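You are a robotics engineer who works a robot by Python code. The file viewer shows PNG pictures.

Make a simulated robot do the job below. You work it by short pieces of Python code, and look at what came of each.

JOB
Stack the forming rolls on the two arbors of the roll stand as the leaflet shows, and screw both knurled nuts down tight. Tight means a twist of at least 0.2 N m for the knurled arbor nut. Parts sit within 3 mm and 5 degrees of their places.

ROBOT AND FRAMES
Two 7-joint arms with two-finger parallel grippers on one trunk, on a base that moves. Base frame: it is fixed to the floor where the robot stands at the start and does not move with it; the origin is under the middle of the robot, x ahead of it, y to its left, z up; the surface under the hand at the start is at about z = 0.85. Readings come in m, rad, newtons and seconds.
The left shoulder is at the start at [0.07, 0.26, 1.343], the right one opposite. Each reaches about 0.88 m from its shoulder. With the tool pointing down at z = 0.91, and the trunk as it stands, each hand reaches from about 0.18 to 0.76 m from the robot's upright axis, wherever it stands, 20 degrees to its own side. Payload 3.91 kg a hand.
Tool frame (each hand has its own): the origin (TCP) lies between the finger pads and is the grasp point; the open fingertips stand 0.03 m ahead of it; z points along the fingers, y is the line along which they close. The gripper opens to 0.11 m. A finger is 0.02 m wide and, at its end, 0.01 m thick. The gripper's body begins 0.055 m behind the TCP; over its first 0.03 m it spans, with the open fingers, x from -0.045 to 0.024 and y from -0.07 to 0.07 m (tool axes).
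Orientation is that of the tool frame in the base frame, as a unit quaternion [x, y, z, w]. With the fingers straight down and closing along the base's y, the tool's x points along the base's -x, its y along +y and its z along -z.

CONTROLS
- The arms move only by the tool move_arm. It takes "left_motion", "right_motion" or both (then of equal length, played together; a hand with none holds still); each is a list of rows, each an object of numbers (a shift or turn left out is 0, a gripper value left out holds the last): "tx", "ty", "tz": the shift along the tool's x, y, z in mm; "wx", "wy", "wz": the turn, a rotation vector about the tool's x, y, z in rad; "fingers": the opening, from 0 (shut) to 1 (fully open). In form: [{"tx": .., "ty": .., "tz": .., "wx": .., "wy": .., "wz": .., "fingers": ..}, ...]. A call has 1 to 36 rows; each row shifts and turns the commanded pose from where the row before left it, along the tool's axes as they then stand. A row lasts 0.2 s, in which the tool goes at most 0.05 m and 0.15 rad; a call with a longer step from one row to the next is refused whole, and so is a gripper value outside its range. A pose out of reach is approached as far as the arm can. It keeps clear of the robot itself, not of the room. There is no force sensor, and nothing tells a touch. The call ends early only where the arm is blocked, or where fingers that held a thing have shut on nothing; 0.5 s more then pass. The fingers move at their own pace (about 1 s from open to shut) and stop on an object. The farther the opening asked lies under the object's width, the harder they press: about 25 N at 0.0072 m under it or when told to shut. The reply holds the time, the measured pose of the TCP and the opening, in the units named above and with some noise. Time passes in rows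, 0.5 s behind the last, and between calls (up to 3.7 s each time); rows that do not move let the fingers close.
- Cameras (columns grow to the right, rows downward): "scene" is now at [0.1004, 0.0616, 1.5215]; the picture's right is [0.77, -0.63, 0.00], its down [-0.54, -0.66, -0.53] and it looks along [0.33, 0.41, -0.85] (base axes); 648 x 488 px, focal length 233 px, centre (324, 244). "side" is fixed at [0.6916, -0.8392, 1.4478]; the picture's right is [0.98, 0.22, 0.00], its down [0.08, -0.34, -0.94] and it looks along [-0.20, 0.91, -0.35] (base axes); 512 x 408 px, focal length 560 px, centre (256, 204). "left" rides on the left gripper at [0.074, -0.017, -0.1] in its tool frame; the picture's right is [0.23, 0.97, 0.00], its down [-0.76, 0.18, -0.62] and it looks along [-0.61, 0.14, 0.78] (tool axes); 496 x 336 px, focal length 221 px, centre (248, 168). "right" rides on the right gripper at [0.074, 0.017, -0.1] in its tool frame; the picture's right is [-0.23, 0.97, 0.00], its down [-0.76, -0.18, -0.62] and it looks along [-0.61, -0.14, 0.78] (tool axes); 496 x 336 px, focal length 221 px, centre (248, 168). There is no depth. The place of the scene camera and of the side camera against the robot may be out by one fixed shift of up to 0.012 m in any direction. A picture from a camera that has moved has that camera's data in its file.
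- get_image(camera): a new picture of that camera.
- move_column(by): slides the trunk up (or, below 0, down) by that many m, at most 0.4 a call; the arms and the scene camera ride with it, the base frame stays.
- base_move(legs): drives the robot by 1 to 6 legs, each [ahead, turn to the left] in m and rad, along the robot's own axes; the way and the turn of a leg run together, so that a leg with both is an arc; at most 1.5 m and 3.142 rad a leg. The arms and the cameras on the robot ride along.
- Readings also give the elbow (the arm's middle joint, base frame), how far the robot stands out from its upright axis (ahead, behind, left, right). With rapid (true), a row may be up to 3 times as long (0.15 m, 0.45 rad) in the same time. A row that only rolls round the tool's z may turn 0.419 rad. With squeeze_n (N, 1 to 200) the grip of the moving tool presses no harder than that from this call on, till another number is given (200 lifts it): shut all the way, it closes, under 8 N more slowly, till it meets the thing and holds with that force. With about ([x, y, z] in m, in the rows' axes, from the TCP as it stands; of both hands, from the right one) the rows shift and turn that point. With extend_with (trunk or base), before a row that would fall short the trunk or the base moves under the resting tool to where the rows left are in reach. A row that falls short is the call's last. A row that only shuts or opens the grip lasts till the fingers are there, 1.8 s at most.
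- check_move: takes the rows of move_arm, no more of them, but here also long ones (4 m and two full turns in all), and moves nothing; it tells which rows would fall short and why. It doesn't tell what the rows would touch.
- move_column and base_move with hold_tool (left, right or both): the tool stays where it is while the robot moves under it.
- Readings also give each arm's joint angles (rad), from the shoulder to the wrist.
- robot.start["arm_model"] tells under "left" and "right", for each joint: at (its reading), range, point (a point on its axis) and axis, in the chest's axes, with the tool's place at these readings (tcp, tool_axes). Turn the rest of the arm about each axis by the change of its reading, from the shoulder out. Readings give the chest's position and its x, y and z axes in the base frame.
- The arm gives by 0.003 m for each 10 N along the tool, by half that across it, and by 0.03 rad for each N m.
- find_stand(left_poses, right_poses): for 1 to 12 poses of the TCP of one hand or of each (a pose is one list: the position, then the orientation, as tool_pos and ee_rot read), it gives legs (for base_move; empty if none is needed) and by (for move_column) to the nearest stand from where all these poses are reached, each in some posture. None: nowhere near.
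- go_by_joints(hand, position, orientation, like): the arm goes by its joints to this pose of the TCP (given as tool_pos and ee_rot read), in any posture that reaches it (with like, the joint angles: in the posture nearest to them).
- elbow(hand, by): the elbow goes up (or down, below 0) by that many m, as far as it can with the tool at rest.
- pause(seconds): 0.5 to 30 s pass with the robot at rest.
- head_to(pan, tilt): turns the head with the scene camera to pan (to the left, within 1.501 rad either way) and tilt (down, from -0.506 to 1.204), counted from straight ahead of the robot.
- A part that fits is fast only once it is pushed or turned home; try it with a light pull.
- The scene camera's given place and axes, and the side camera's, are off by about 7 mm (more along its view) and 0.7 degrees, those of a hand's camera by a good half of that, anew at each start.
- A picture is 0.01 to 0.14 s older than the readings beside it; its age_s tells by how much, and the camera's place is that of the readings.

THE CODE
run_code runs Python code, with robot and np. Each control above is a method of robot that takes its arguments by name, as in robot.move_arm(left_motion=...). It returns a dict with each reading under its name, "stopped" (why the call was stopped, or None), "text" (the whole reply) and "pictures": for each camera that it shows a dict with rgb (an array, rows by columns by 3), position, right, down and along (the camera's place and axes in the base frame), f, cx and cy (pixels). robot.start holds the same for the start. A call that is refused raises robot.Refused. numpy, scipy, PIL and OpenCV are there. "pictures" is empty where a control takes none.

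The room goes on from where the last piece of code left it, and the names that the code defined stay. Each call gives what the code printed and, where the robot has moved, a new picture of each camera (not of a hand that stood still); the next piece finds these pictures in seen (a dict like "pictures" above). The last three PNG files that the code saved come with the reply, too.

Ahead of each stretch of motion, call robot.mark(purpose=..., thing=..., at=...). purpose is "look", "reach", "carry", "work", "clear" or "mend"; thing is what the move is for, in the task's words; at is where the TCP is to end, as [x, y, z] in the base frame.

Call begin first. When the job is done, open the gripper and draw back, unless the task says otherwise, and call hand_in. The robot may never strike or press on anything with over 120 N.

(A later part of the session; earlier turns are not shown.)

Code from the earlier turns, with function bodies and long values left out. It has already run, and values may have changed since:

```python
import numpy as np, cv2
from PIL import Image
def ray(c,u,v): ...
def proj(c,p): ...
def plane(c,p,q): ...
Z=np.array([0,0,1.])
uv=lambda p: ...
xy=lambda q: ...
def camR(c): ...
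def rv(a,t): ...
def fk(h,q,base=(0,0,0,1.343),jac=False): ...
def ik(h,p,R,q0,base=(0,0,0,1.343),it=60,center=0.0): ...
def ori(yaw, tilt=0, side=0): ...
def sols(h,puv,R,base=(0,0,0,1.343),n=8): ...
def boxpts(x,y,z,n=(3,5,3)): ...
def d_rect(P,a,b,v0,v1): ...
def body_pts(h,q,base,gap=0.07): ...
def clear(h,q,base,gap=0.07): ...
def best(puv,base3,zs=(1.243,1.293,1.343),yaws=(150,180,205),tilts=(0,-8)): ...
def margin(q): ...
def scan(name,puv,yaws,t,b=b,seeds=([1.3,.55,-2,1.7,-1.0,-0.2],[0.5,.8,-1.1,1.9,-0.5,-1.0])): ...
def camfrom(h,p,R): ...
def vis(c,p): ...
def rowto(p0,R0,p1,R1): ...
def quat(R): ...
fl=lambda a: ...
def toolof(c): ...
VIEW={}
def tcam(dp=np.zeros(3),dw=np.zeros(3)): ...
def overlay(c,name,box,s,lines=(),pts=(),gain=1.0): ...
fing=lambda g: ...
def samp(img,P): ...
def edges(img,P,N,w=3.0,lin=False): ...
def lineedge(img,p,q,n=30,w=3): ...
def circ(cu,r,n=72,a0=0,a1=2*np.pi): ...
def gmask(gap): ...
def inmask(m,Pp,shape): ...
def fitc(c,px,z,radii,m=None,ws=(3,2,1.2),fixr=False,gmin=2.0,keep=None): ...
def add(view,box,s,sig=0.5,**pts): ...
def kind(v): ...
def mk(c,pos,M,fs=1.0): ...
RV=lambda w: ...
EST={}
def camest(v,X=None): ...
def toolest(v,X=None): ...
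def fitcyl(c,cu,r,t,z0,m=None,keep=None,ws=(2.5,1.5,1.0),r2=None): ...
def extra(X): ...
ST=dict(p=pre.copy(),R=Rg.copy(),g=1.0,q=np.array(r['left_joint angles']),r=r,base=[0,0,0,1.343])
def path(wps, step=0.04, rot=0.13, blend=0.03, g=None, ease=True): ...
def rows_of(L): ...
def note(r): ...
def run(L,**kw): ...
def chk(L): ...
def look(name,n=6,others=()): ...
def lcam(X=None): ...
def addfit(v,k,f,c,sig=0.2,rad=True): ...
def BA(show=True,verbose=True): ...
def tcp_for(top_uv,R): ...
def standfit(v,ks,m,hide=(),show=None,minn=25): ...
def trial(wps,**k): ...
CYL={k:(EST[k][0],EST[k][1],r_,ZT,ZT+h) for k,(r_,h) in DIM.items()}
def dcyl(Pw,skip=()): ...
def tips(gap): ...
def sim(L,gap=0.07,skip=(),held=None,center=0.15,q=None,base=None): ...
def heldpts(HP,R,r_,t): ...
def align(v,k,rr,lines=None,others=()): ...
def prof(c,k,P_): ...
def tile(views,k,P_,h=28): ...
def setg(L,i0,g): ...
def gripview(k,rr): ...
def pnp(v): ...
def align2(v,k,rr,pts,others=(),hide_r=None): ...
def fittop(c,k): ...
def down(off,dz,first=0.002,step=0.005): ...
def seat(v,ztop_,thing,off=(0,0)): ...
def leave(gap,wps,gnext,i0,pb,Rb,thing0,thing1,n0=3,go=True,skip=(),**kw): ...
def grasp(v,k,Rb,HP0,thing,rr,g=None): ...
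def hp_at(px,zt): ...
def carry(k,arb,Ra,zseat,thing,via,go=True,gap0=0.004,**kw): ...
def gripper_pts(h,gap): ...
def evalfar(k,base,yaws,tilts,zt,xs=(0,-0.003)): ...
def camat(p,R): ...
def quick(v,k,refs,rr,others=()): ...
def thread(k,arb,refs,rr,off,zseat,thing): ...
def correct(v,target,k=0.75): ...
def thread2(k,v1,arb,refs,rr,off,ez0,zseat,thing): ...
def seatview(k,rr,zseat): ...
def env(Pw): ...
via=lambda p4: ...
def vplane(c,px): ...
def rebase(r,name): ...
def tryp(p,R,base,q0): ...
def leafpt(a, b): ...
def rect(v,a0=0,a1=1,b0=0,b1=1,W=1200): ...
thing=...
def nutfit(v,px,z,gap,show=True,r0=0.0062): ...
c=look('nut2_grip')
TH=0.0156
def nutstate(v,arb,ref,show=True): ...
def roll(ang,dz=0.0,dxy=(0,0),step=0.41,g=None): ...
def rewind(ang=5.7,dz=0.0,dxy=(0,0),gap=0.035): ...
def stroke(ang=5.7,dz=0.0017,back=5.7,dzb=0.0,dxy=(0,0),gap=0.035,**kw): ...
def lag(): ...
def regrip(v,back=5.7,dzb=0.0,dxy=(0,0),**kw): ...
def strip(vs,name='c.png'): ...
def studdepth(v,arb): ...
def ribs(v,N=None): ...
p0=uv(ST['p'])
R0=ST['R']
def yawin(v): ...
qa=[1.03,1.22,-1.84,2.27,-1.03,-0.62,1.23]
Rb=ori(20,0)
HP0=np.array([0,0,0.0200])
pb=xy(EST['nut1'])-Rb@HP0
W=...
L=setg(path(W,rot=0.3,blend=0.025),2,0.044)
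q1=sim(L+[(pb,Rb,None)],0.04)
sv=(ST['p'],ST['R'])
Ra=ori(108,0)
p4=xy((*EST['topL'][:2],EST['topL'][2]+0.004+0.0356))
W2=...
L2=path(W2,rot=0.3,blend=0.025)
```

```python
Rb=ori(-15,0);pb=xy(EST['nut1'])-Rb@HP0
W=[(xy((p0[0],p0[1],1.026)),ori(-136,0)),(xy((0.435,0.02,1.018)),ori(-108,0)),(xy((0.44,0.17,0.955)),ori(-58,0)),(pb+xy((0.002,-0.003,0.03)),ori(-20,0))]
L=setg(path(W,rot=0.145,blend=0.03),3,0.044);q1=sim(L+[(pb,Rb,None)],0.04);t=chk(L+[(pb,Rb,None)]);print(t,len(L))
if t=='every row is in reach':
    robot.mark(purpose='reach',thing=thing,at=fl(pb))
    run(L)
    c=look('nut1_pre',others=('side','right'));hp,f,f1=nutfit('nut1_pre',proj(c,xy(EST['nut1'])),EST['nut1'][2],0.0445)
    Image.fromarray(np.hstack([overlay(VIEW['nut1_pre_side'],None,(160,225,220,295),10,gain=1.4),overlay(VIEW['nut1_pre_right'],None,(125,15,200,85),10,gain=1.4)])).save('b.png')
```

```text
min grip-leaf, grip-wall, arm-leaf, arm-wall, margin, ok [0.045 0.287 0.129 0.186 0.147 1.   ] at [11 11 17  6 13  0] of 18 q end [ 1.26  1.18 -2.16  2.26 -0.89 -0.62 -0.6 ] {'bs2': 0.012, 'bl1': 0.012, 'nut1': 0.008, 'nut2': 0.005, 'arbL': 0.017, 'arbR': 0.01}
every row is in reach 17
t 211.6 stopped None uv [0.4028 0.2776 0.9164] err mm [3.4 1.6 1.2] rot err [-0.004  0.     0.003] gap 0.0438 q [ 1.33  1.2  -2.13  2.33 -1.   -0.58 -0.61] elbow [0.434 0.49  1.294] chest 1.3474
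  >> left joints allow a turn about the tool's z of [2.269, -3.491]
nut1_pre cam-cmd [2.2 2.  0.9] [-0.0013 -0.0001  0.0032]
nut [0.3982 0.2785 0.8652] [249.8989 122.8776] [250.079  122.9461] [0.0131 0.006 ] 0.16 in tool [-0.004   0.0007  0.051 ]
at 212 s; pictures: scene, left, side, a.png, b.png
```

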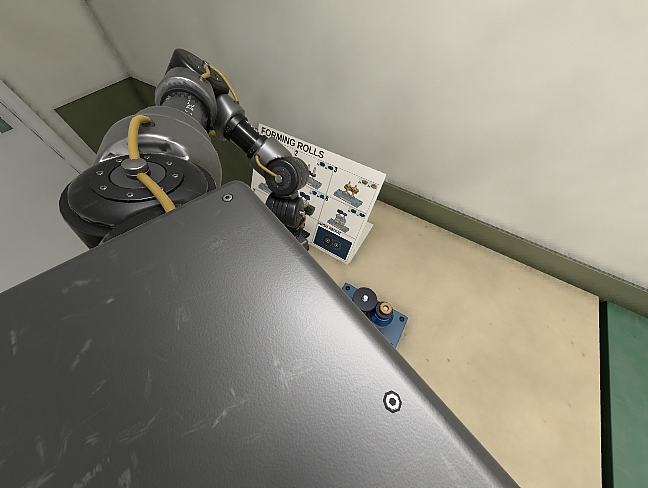

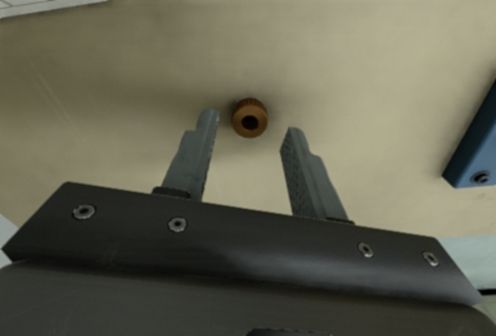

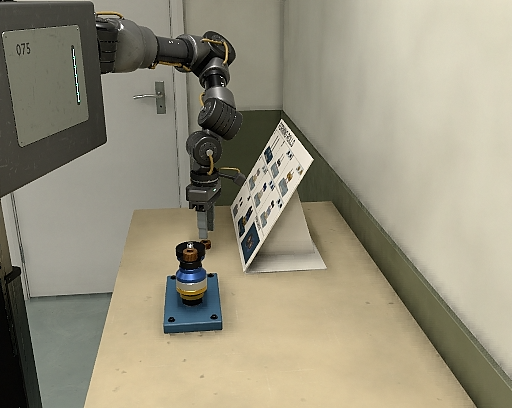

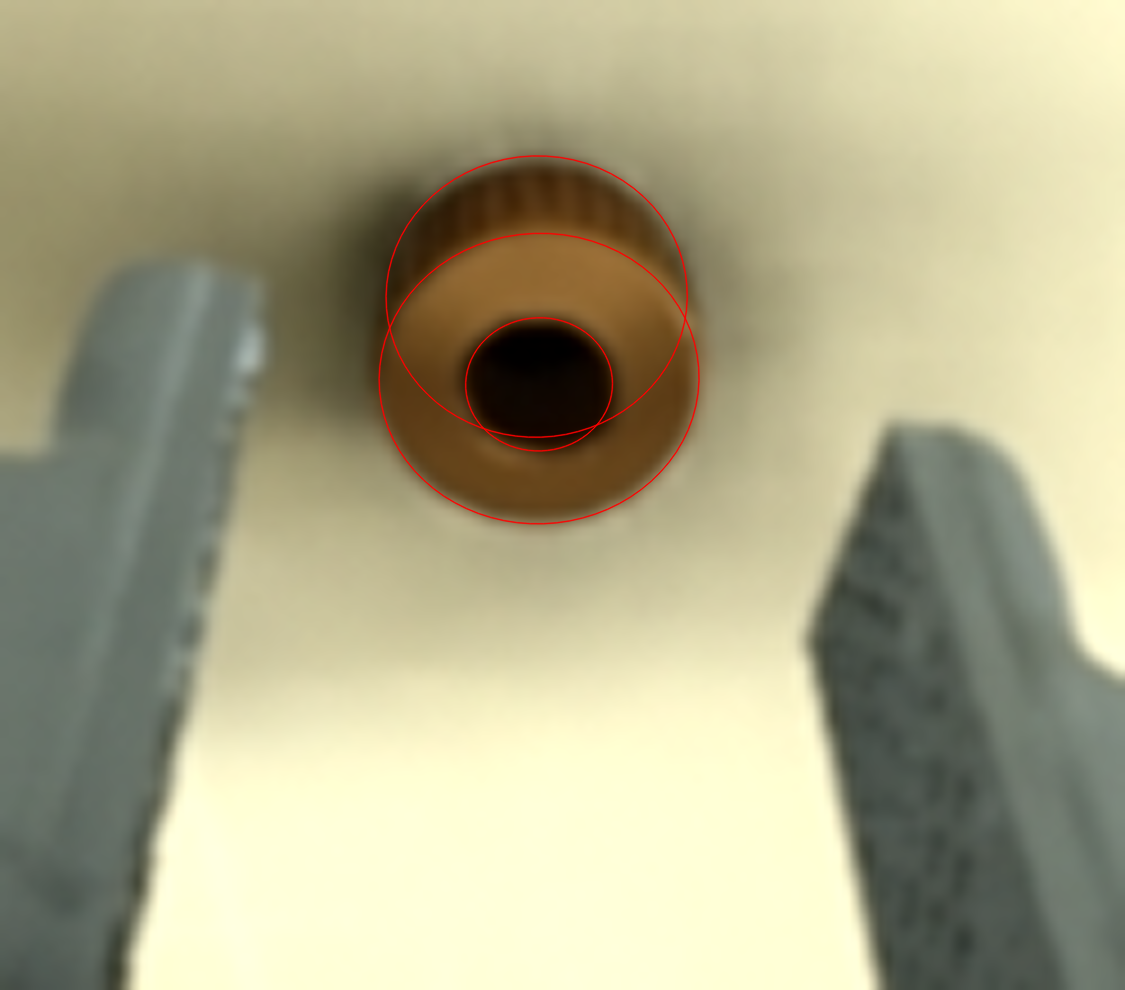

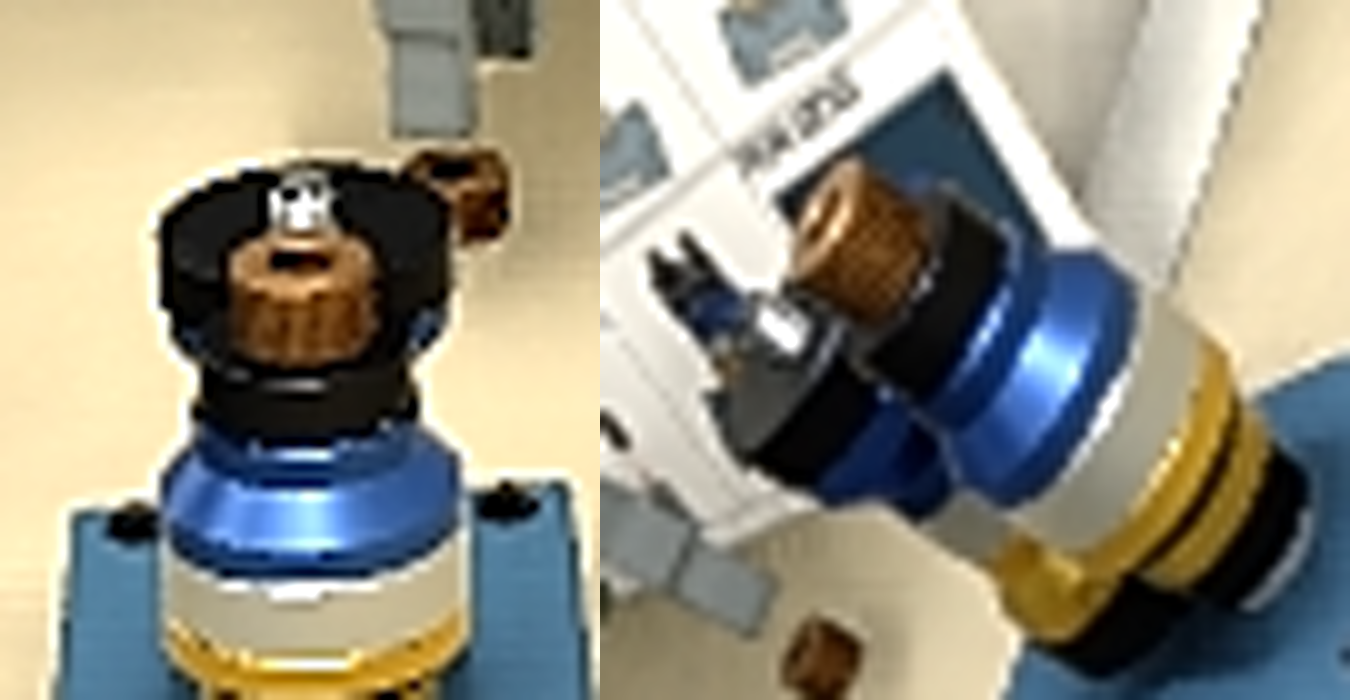

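```python
EST['nut1'][:2]=f['cu'][:2]
pb=correct('nut1_pre',xy(EST['nut1'])-Rb@HP0,0.6)
run(setg(path([(pb+0.013*Z,ori(-16,0)),(pb,Rb)],step=0.014,blend=0.005),0,0.04))
c=look('nut1_at');hp,f,f1=nutfit('nut1_at',proj(c,xy(EST['nut1'])),EST['nut1'][2],0.04)
d=Rb@(hp-HP0)
if np.linalg.norm(d)<0.004:
    pg=ST['p']+d*0.9
    run(([(pg,Rb,0.034/0.11)] if abs(hp[0])>0.0005 or abs(hp[2]-0.02)>0.0012 else [])+[(pg if abs(hp[0])>0.0005 or abs(hp[2]-0.02)>0.0012 else ST['p'],Rb,0.0)])
    c=look('nut1_grip');hp,f,f1=nutfit('nut1_grip',(251.1,140.5),EST['nut1'][2],ST['r']['left_finger_gap'])
```

```text
t 212.9 stopped None uv [0.3985 0.28   0.8852] err mm [2.  2.6 0.6] rot err [-0.002 -0.002  0.012] gap 0.0398 q [ 1.23  1.18 -2.13  2.25 -0.89 -0.61 -0.62] elbow [0.434 0.485 1.276] chest 1.3474
  >> left joints allow a turn about the tool's z of [2.269, -3.491]
nut1_at cam-cmd [1.4 3.4 1.5] [-0.0005 -0.001   0.0109]
nut [0.3977 0.28   0.8652] [251.7404 140.7299] [251.715  140.7219] [0.0133 0.0061] 0.15 in tool [-0.0004  0.0006  0.0204]
t 213.7 stopped None uv [0.3988 0.2798 0.8855] err mm [2.3 2.4 0.9] rot err [-0.002 -0.002  0.012] gap 0.0256 q [ 1.23  1.18 -2.13  2.25 -0.89 -0.61 -0.62] elbow [0.434 0.485 1.276] chest 1.3474
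  >> left joints allow a turn about the tool's z of [2.269, -3.491]
nut1_grip cam-cmd [1.7 3.2 1.8] [-0.0006 -0.001   0.011 ]
nut [0.3975 0.2802 0.8652] [251.0051 141.1691] [250.9635 141.1477] [0.013  0.0064] 0.14 in tool [-0.001   0.0003  0.0207]
at 214 s; pictures: scene, left, side, a.png
```

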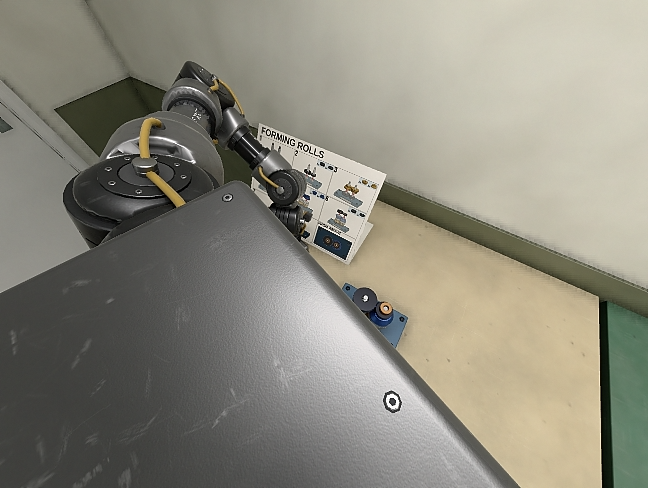

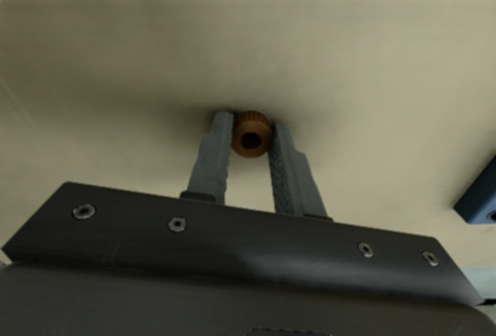

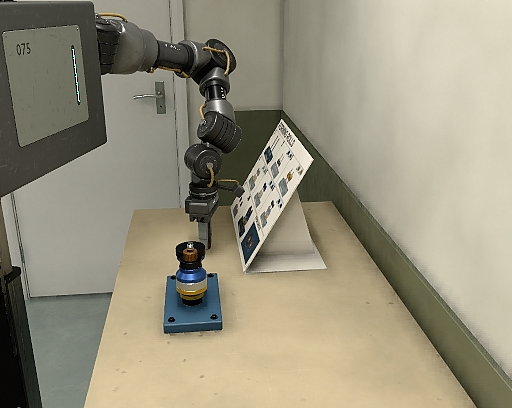

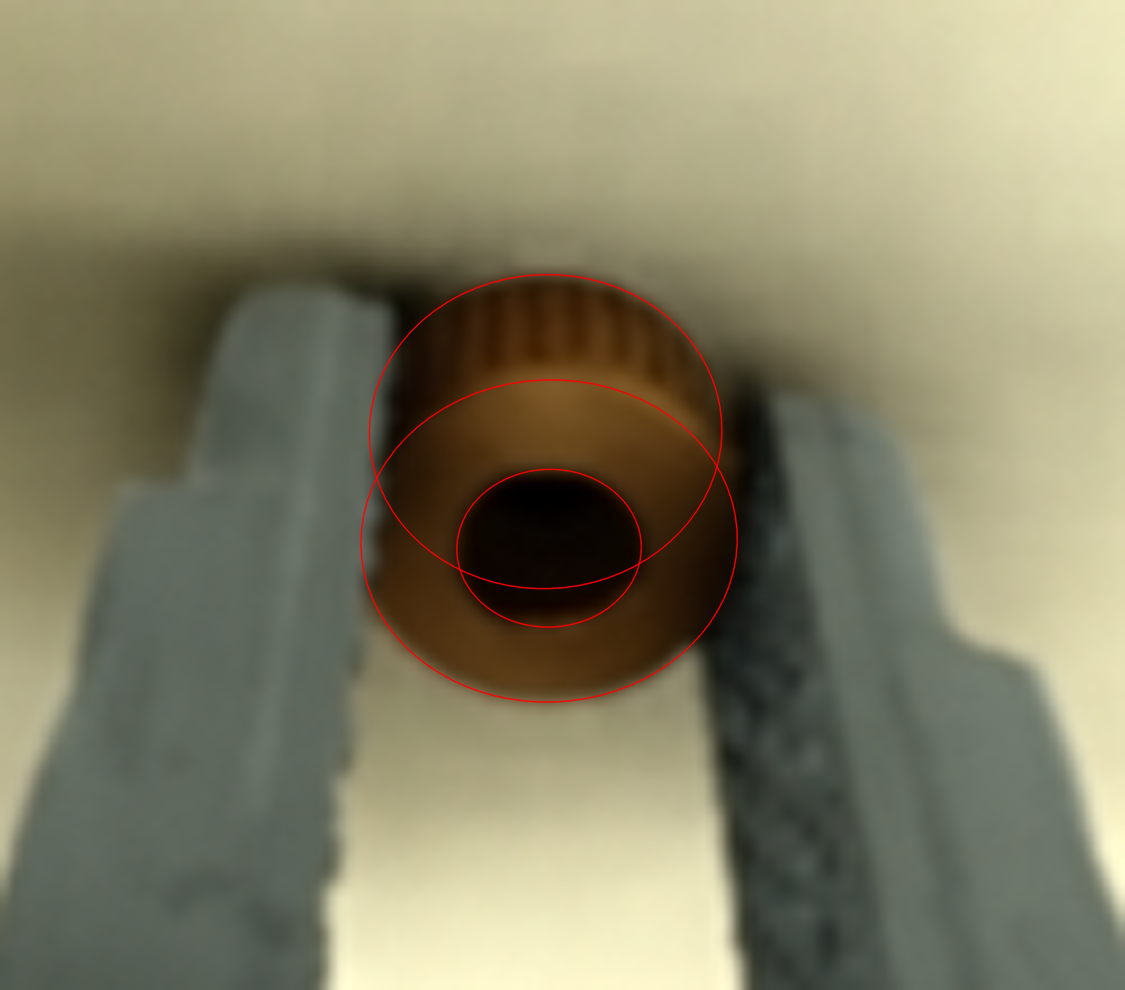

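```python
HP=hp_at((251.0,141.0),0.0205);HPb=HP+[0,0,TH];HELD=heldpts(HP,Rb,0.0134,TH);print(HP)
Ra=ori(109,0)
p4=xy((*EST['topL'][:2],EST['topL'][2]+0.004))-Ra@HPb-xy((-0.0005,0.002,0.0008))
p5=xy((*EST['topL'][:2],0.9658))-Ra@HPb
robot.mark(purpose='carry',thing=thing,at=fl(p5))
r=robot.move_column(by=0.03);ST['p']=ST['p']+0.03*Z;note(r)
W2=[(xy((0.43,0.17,0.97)),ori(35,0)),(xy((0.415,0.06,1.026)),ori(80,0)),(p4+0.012*Z,ori(104,0)),(p4,Ra)]
L=path(W2,rot=0.145,blend=0.025);sim(L,0.026,skip=('nut1',),held=HELD);t=chk(L+[(p5,Ra,None)]);print(t,len(L))
if t=='every row is in reach' and abs(r['left_tool_pos'][2]-ST['p'][2])<0.003:
    run(L)
    o_=nutstate('nut1_above','topL',[])
```

```text
[-0.0007  0.0002  0.0205]
t 214.8 stopped None uv [0.3998 0.2793 0.914 ] err mm [ 3.3  1.8 -0.6] rot err [-0.002 -0.002  0.012] gap 0.0256 q [ 1.24  1.18 -2.14  2.25 -0.89 -0.61 -0.62] elbow [0.435 0.484 1.307] chest 1.376
min grip-leaf, grip-wall, arm-leaf, arm-wall, margin, ok [0.069 0.294 0.144 0.184 0.081 1.   ] at [ 0  3  1 11 14  0] of 16 q end [ 1.65  0.17 -2.17  2.41 -1.1  -0.37  2.79] {'bs2': 0.022, 'bl1': 0.014, 'nut2': 0.023, 'arbL': 0.005}
every row is in reach 16
t 218.7 stopped None uv [0.3634 0.0298 1.0179] err mm [-0.4  3.8  1.5] rot err [-0.004  0.002  0.006] gap 0.0256 q [ 1.6   0.2  -2.09  2.42 -1.2  -0.36  2.8 ] elbow [0.553 0.137 1.369] chest 1.3757
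  >> left joints allow a turn about the tool's z of [5.76, -0.175]
nut1_above cam-cmd [0.1 2.6 1.8] [-0.0036  0.0011  0.009 ]
   sBL d mm [-0.   0.3] r [6.9] 0.07 [72] True
   sFR d mm [-0.1 -1.5] r [5.1] 0.13 [72] False
pnp ['sBL'] [-0.4  0.3 -0.2 -0.1 -0.1 -0. ] cost 0.8 est-cmd [-0.2  3.1  1.6]
nut px [250.77 141.2 ] grip px [251. 141.] r [13.3  6.4] | nut bottom by hand [ 0.4  1.1 16.1] by axis 15.2 | fk [0.8 2.1 1.7]
at 219 s; pictures: scene, right, left, side, a.png, b.png
```

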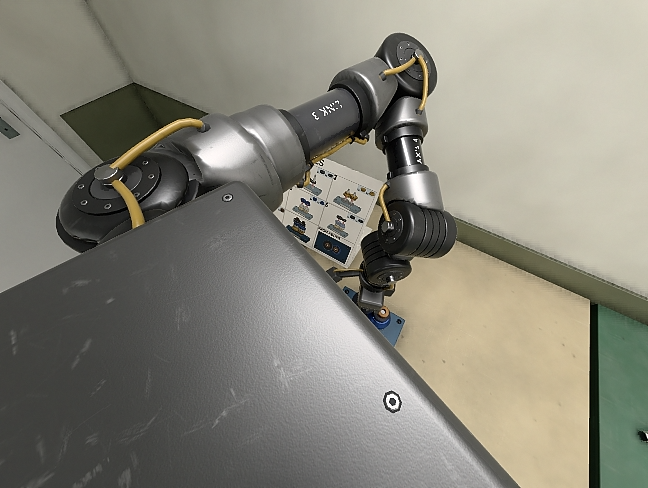

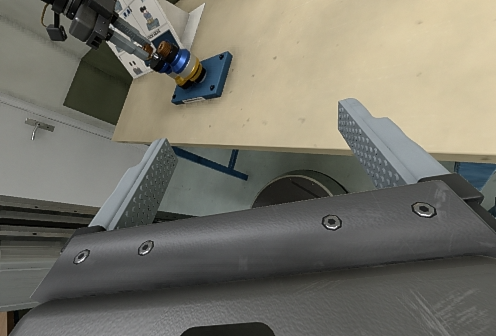

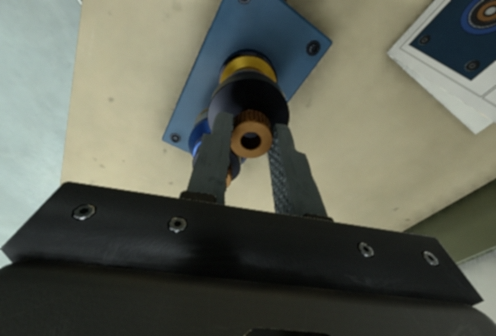

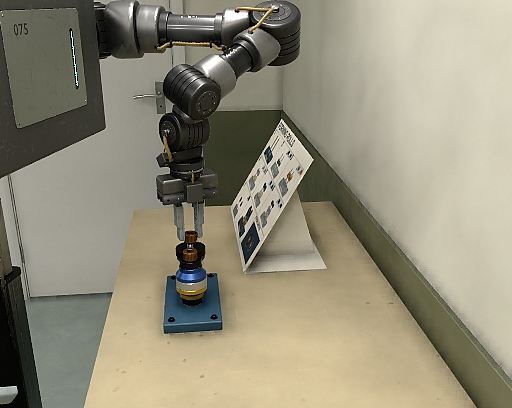

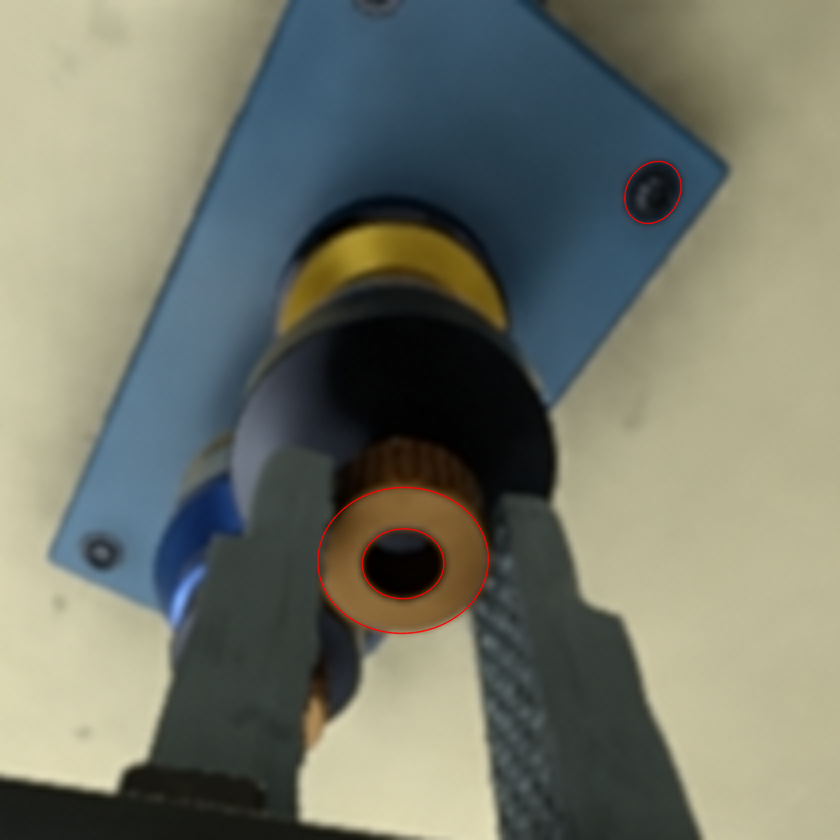

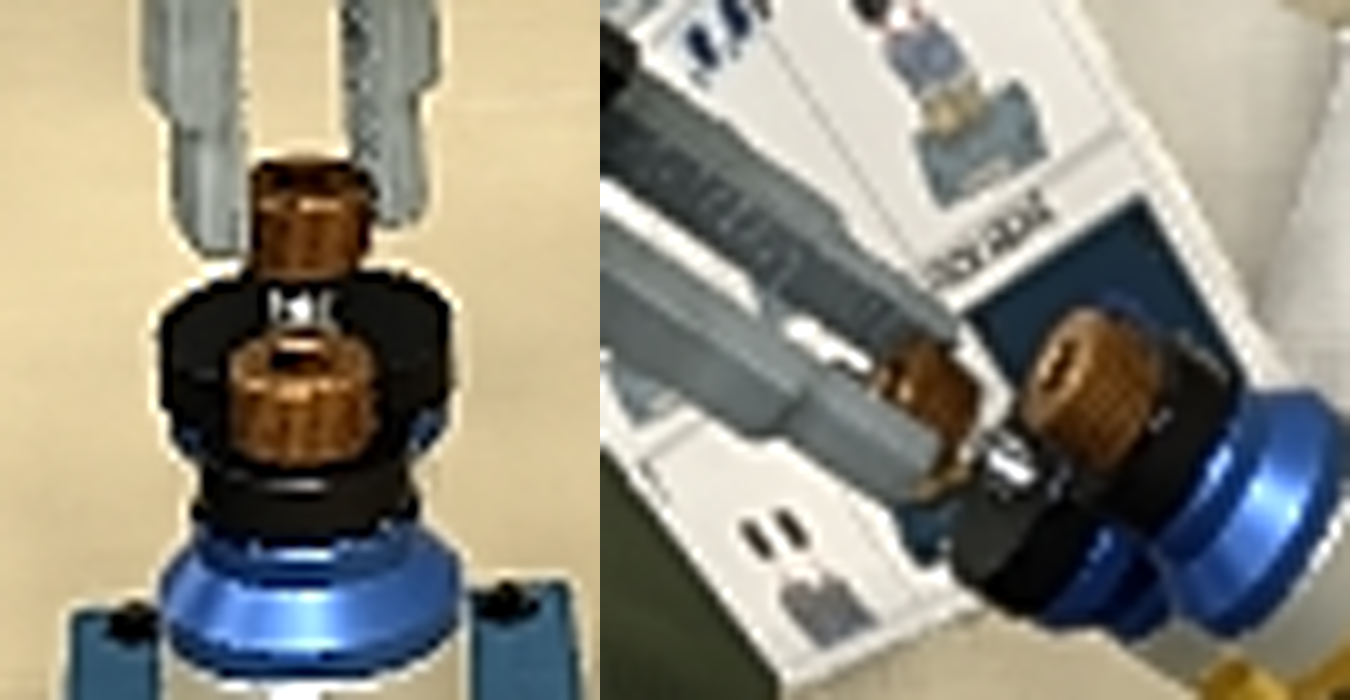

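```python
down((-0.0003,-0.0007),0.0083,first=0.0015,step=0.0025)
o_=nutstate('nut1_on','topL',[])
if np.hypot(*o_[:2])<0.0011 and o_[2]<0.0102:
    robot.mark(purpose='work',thing=thing,at=fl(p5))
    run(roll(5.65,0.0018))
    o_=nutstate('nut1_t1','topL',[]);strip(['nut1_on','nut1_t1','nut2_on','nut2_t1'])
```

```text
t 219.6 stopped None uv [0.364 0.027 1.011] err mm [0.5 1.6 2.9] rot err [-0.001  0.003  0.01 ] gap 0.0256 q [ 1.58  0.2  -2.1   2.4  -1.19 -0.37  2.78] elbow [0.55  0.14  1.365] chest 1.3757
  >> left joints allow a turn about the tool's z of [5.76, -0.175]
nut1_on cam-cmd [1.2 2.5 2.2] [-0.001   0.0027  0.0086]
   sBL d mm [0.7 0.2] r [6.9] 0.09 [72] True
   sFR d mm [-1.4 -1. ] r [4.8] 0.22 [72] False
pnp ['sBL'] [-0.4 -0.7  0.3 -0.1  0.2  0.1] cost 1.0 est-cmd [0.5 2.  2.5]
nut px [250.85 141.14] grip px [251. 141.] r [13.4  6.3] | nut bottom by hand [ 0.7 -0.6  8.7] by axis 10.5 | fk [0.7 1.8 2.3]
t 223.0 stopped None uv [0.3623 0.0271 1.0096] err mm [-1.2  1.8  3.3] rot err [ 0.001 -0.006  0.007] gap 0.0254 q [ 1.56  0.22 -2.08  2.4  -1.22 -0.39 -2.87] elbow [0.548 0.145 1.356] chest 1.3767
  >> left joints allow a turn about the tool's z of [0.0, -5.76]
nut1_t1 cam-cmd [0.6 1.9 2.2] [ 0.0025 -0.0034  0.0078]
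   sFL d mm [-0.  -0.1] r [4.9] 0.09 [72] False
   sBL d mm [-0.2 -0.1] r [6.8] 0.12 [72] True
   sFR d mm [-0.  -2.4] r [4.7] 0.34 [72] False
   sBR d mm [-4.4 -0.4] r [5.2] 0.25 [72] False
pnp ['sBL'] [-0.8 -0.3  0.7  0.1 -0.1 -0. ] cost 1.8 est-cmd [-0.3  1.9  2.9]
nut px [250.75 140.89] grip px [251. 141.] r [14.3  6.3] | nut bottom by hand [ 0.2 -0.6  7.3] by axis 7.8 | fk [0.4 1.  2.7]
at 223 s; pictures: scene, left, side, a.png, b.png, c.png
```

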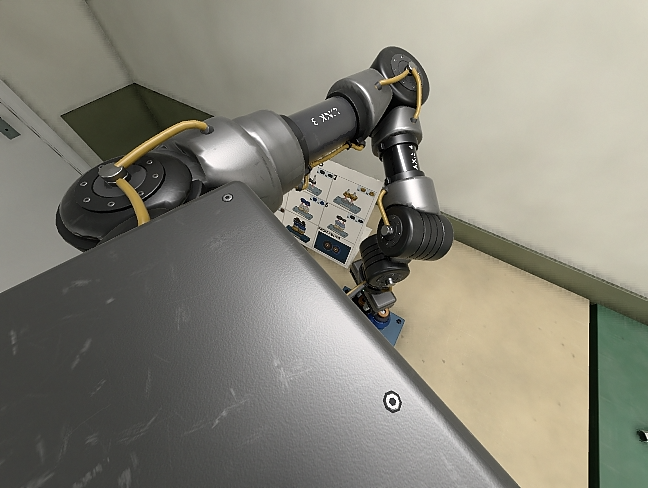

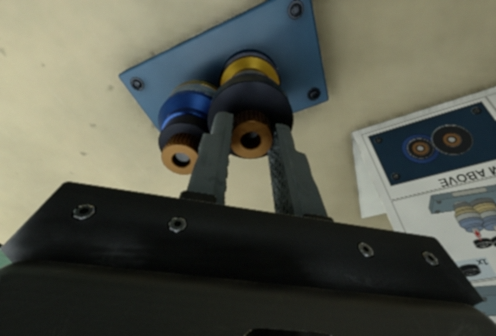

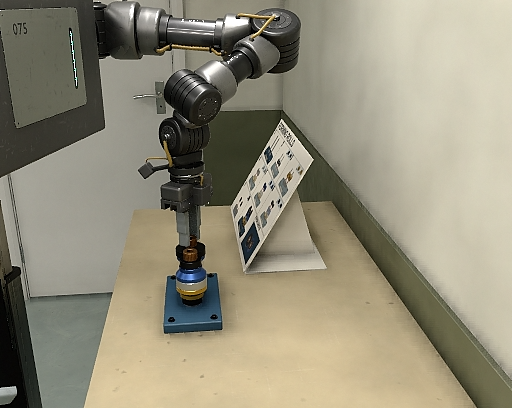

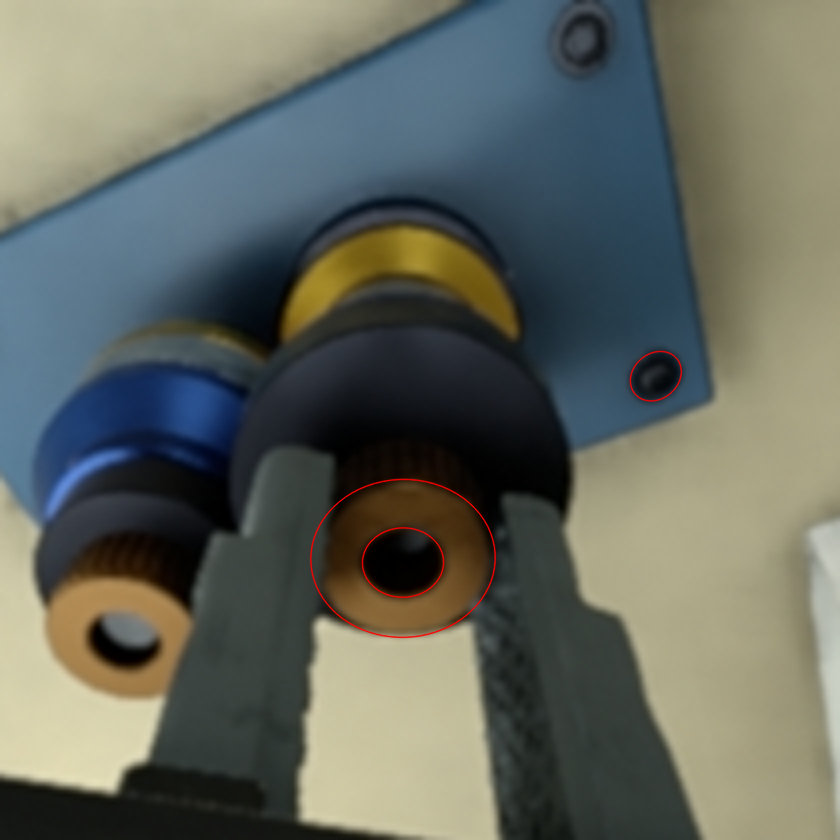

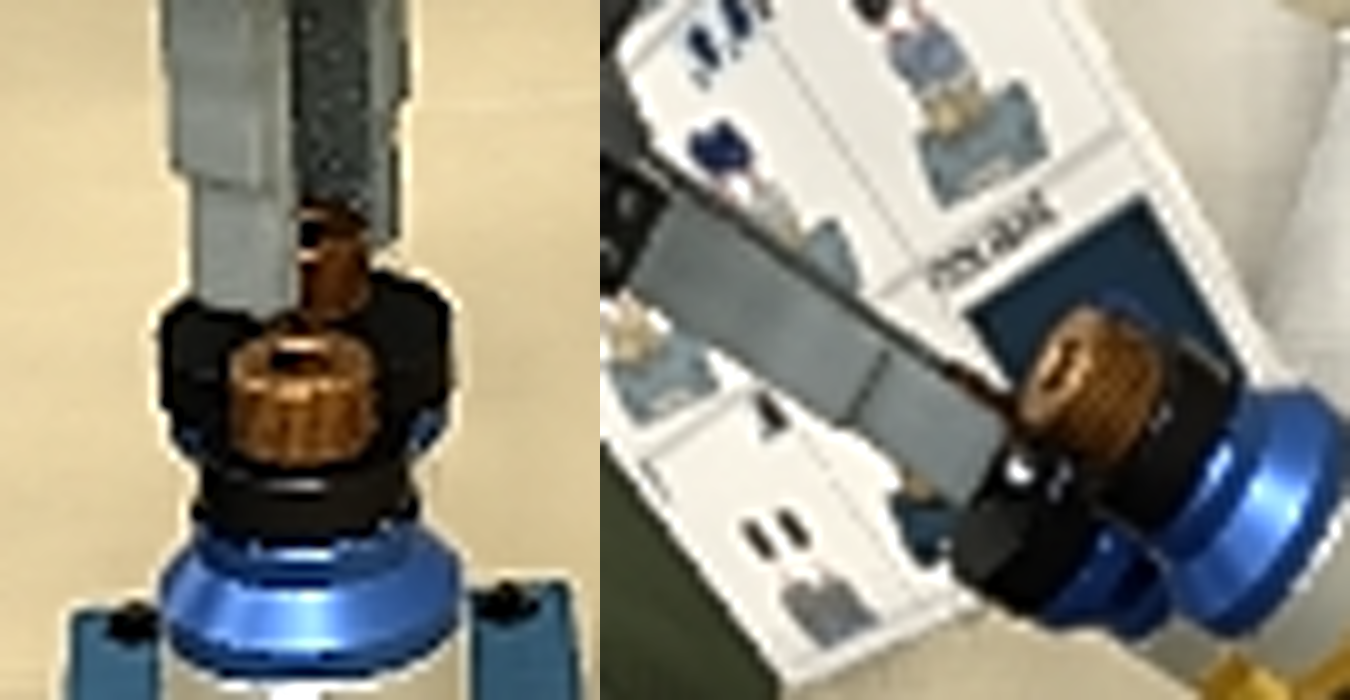

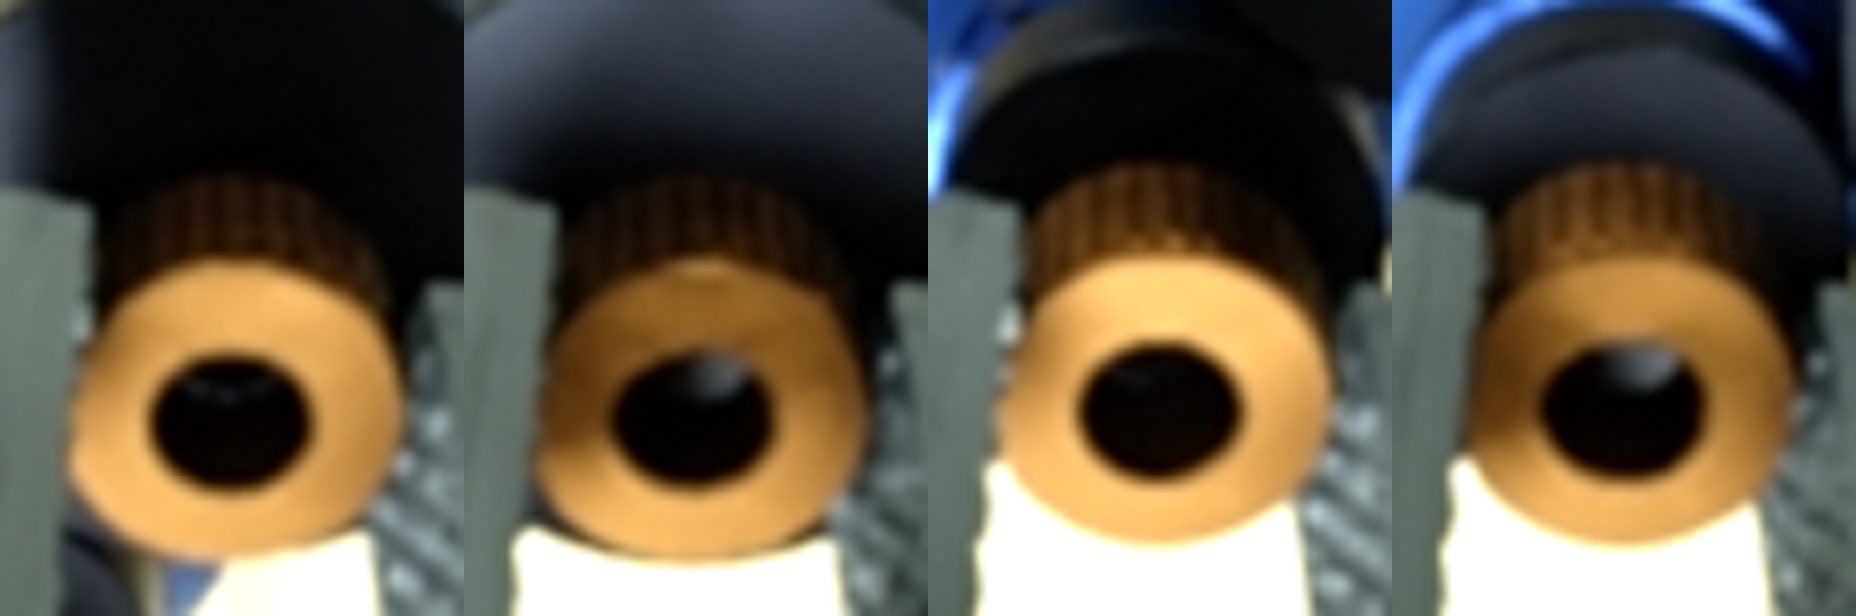

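```python
import warnings;warnings.filterwarnings('ignore')
dprev=11.8
for i in (2,3,4):
    stroke(ang=5.7,back=5.7,dz=0.0016,dzb=-0.0005 if i==2 else 0)
    o_=nutstate('nut1_t%d'%i,'topL',[]);dd=studdepth('nut1_t%d'%i,'topL')
    if dprev-dd<0.8: break
    dprev=dd
strip(['nut1_t%d'%j for j in range(1,i+1)])
```

```text
t 230.8 stopped None uv [0.3634 0.0271 1.0076] err mm [-0.1  1.7  2.4] rot err [-0.002 -0.002  0.009] gap 0.0254 q [ 1.55  0.22 -2.09  2.39 -1.21 -0.39 -2.89] elbow [0.55  0.142 1.356] chest 1.3792
  >> left joints allow a turn about the tool's z of [0.0, -5.76]
nut1_t2 cam-cmd [0.3 2.6 2.1] [0.002  0.0011 0.0111]
   sFL d mm [0.6 0.1] r [4.9] 0.13 [72] False
   sBL d mm [0.7 0.2] r [6.7] 0.1 [72] True
   sFR d mm [ 0.7 -2.2] r [5.1] 0.29 [72] False
   sBR d mm [-1.5  2.4] r [6.] 0.41 [72] False
pnp ['sBL'] [-0.2 -0.7  0.1 -0.1  0.1  0.1] cost 0.7 est-cmd [-0.1  2.   2.2]
nut px [250.7  141.97] grip px [251. 141.] r [15.2  6.5] | nut bottom by hand [ 0.3 -0.3  5.5] by axis 7.2 | fk [0.5 1.6 1.2]
nut1_t2 nut px [250.63 142.2 ] stud px [251.45 133.62] depth mm 10.94
t 238.1 stopped None uv [0.3643 0.0275 1.0049] err mm [0.8 2.2 1.3] rot err [ 0.003 -0.005  0.005] gap 0.0254 q [ 1.56  0.21 -2.1   2.39 -1.2  -0.39 -2.89] elbow [0.552 0.144 1.356] chest 1.3781
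  >> left joints allow a turn about the tool's z of [0.0, -5.76]
nut1_t3 cam-cmd [0.1 1.3 2.6] [ 0.004  -0.0012  0.0077]
   sFL d mm [-0.4  0.7] r [5.] 0.18 [58] False
   sBL d mm [-0.5  0.3] r [6.7] 0.1 [72] True
   sFR d mm [-0.7 -1.2] r [5.1] 0.31 [72] False
   sBR d mm [-2.3  1. ] r [3.1] 0.26 [72] False
pnp ['sBL'] [ 0.4  0.5 -0.7 -0.  -0.1 -0.1] cost 1.5 est-cmd [0.7 1.6 2. ]
nut px [251.19 139.39] grip px [251. 141.] r [16.   6.5] | nut bottom by hand [ 1.1 -0.9  3.6] by axis 4.0 | fk [1.1 0.9 2.6]
nut1_t3 nut px [251.14 139.46] stud px [251.86 132.53] depth mm 8.68
t 245.6 stopped None uv [0.3642 0.0275 1.0039] err mm [0.7 2.2 1.9] rot err [ 0.003 -0.006  0.003] gap 0.0252 q [ 1.55  0.21 -2.1   2.4  -1.2  -0.4  -2.88] elbow [0.55  0.144 1.357] chest 1.3762
  >> left joints allow a turn about the tool's z of [0.0, -5.76]
nut1_t4 cam-cmd [1.5 3.3 1.9] [ 0.003  -0.004   0.0032]
   sFL d mm [ 0.6 -0.5] r [6.3] 0.28 [58] False
   sBL d mm [1.  0.9] r [6.7] 0.08 [72] True
   sFR d mm [ 1.4 -0.5] r [5.] 0.34 [72] False
   sBR d mm [1.4 3.2] r [5.9] 0.29 [71] False
pnp ['sBL'] [-0.3 -1.2 -0.1 -0.3  0.1  0. ] cost 1.5 est-cmd [0.7 2.3 1.7]
nut px [250.72 140.83] grip px [251. 141.] r [14.   6.4] | nut bottom by hand [ 1.3 -0.2  1.8] by axis 3.6 | fk [0.1 1.6 2.1]
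nut1_t4 nut px [250.69 141.05] stud px [251.1  135.77] depth mm 6.45
at 246 s; pictures: scene, left, side, a.png, b.png, c.png
```

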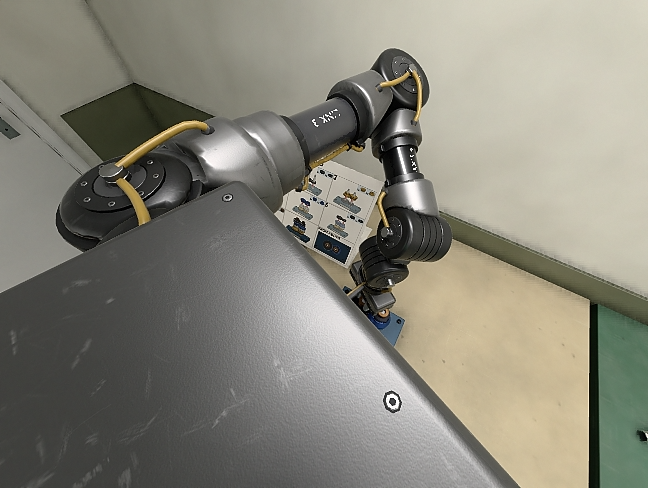

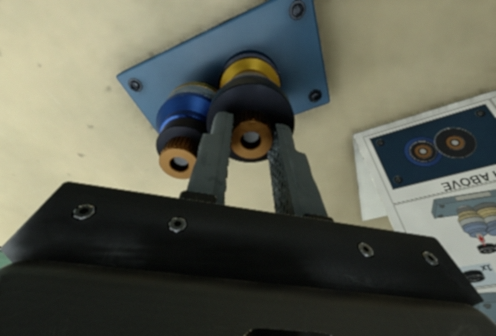

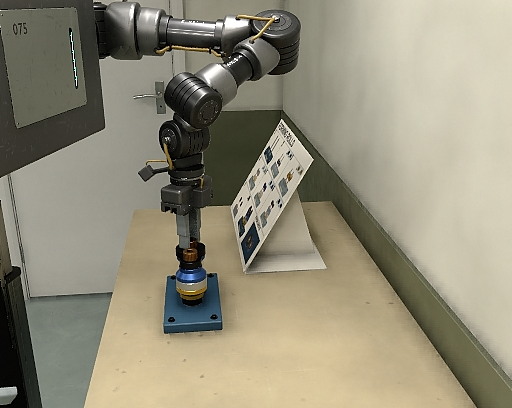

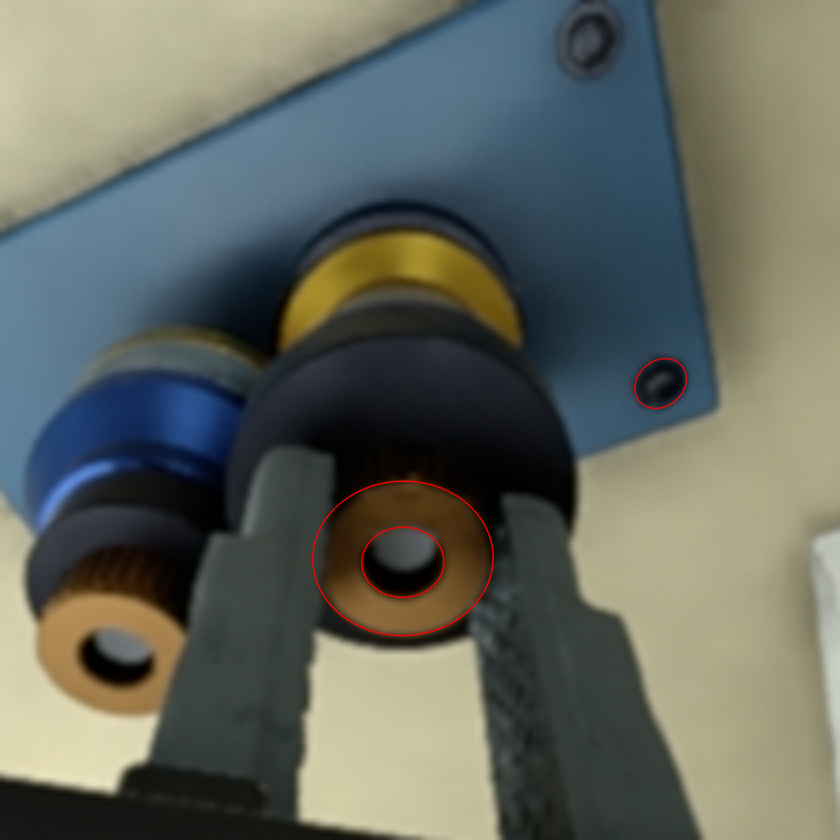

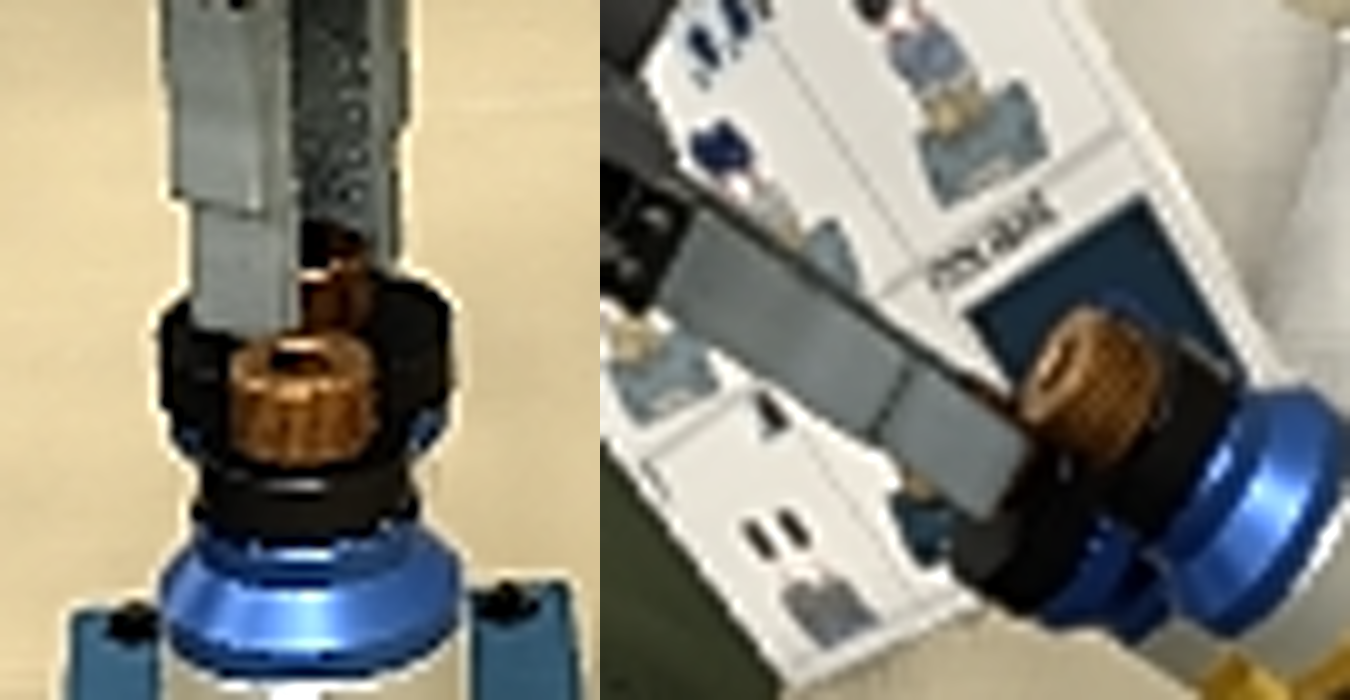

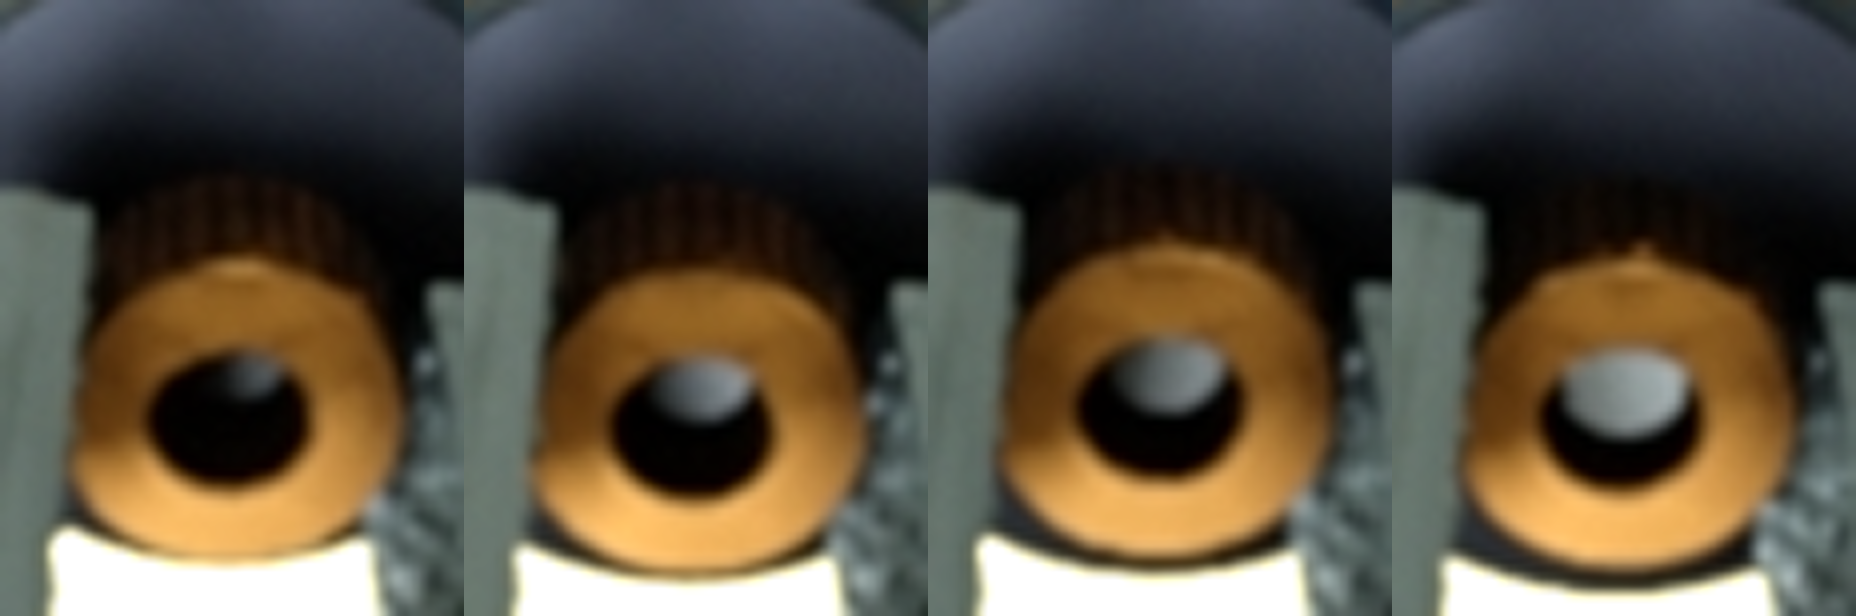

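```python
stroke(ang=5.176,back=5.7,dz=0.0013)
look('nut1_t5a',n=16)
run(roll(0.524,0.0001,step=0.27))
look('nut1_t5',n=16,others=('side','right'))
for v in ('nut1_t4','nut1_t5a','nut1_t5'): studdepth(v,'topL');ribs(v,30)
Image.fromarray(np.hstack([overlay(VIEW[v],None,(222,88,280,165),8,gain=4) for v in ('nut1_t4','nut1_t5a','nut1_t5')])).save('c.png')
```

```text
t 253.2 stopped None uv [0.364  0.0274 1.0031] err mm [0.6 2.  2.4] rot err [ 0.     0.    -0.005] gap 0.0252 q [ 1.55  0.21 -2.1   2.39 -1.2  -0.39 -2.35] elbow [0.551 0.141 1.352] chest 1.3762
  >> left joints allow a turn about the tool's z of [0.524, -5.236]
nut1_t5a cam-cmd [1.6 2.5 2.3] [-0.0007  0.0028 -0.0039]
t 254.0 stopped None uv [0.3651 0.0272 1.0028] err mm [1.7 1.9 2.2] rot err [ 0.002 -0.    -0.008] gap 0.0252 q [ 1.55  0.22 -2.09  2.38 -1.21 -0.39 -2.88] elbow [0.548 0.144 1.354] chest 1.3778
  >> left joints allow a turn about the tool's z of [0.0, -5.76]
nut1_t5 cam-cmd [1.3 1.  2.3] [ 0.0019 -0.0002 -0.0063]
nut1_t4 nut px [250.69 141.05] stud px [251.1  135.77] depth mm 6.45
nut1_t4 N 24 amp 4.6 phase in hand -4 phase in room 113
nut1_t5a nut px [251.09 140.37] stud px [251.18 135.03] depth mm 6.55
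nut1_t5a N 29 amp 5.1 phase in hand 48 phase in room 332
nut1_t5 nut px [251.44 139.34] stud px [251.73 134.4 ] depth mm 6.04
nut1_t5 N 25 amp 4.1 phase in hand 135 phase in room 236
at 254 s; pictures: scene, side, c.png
```

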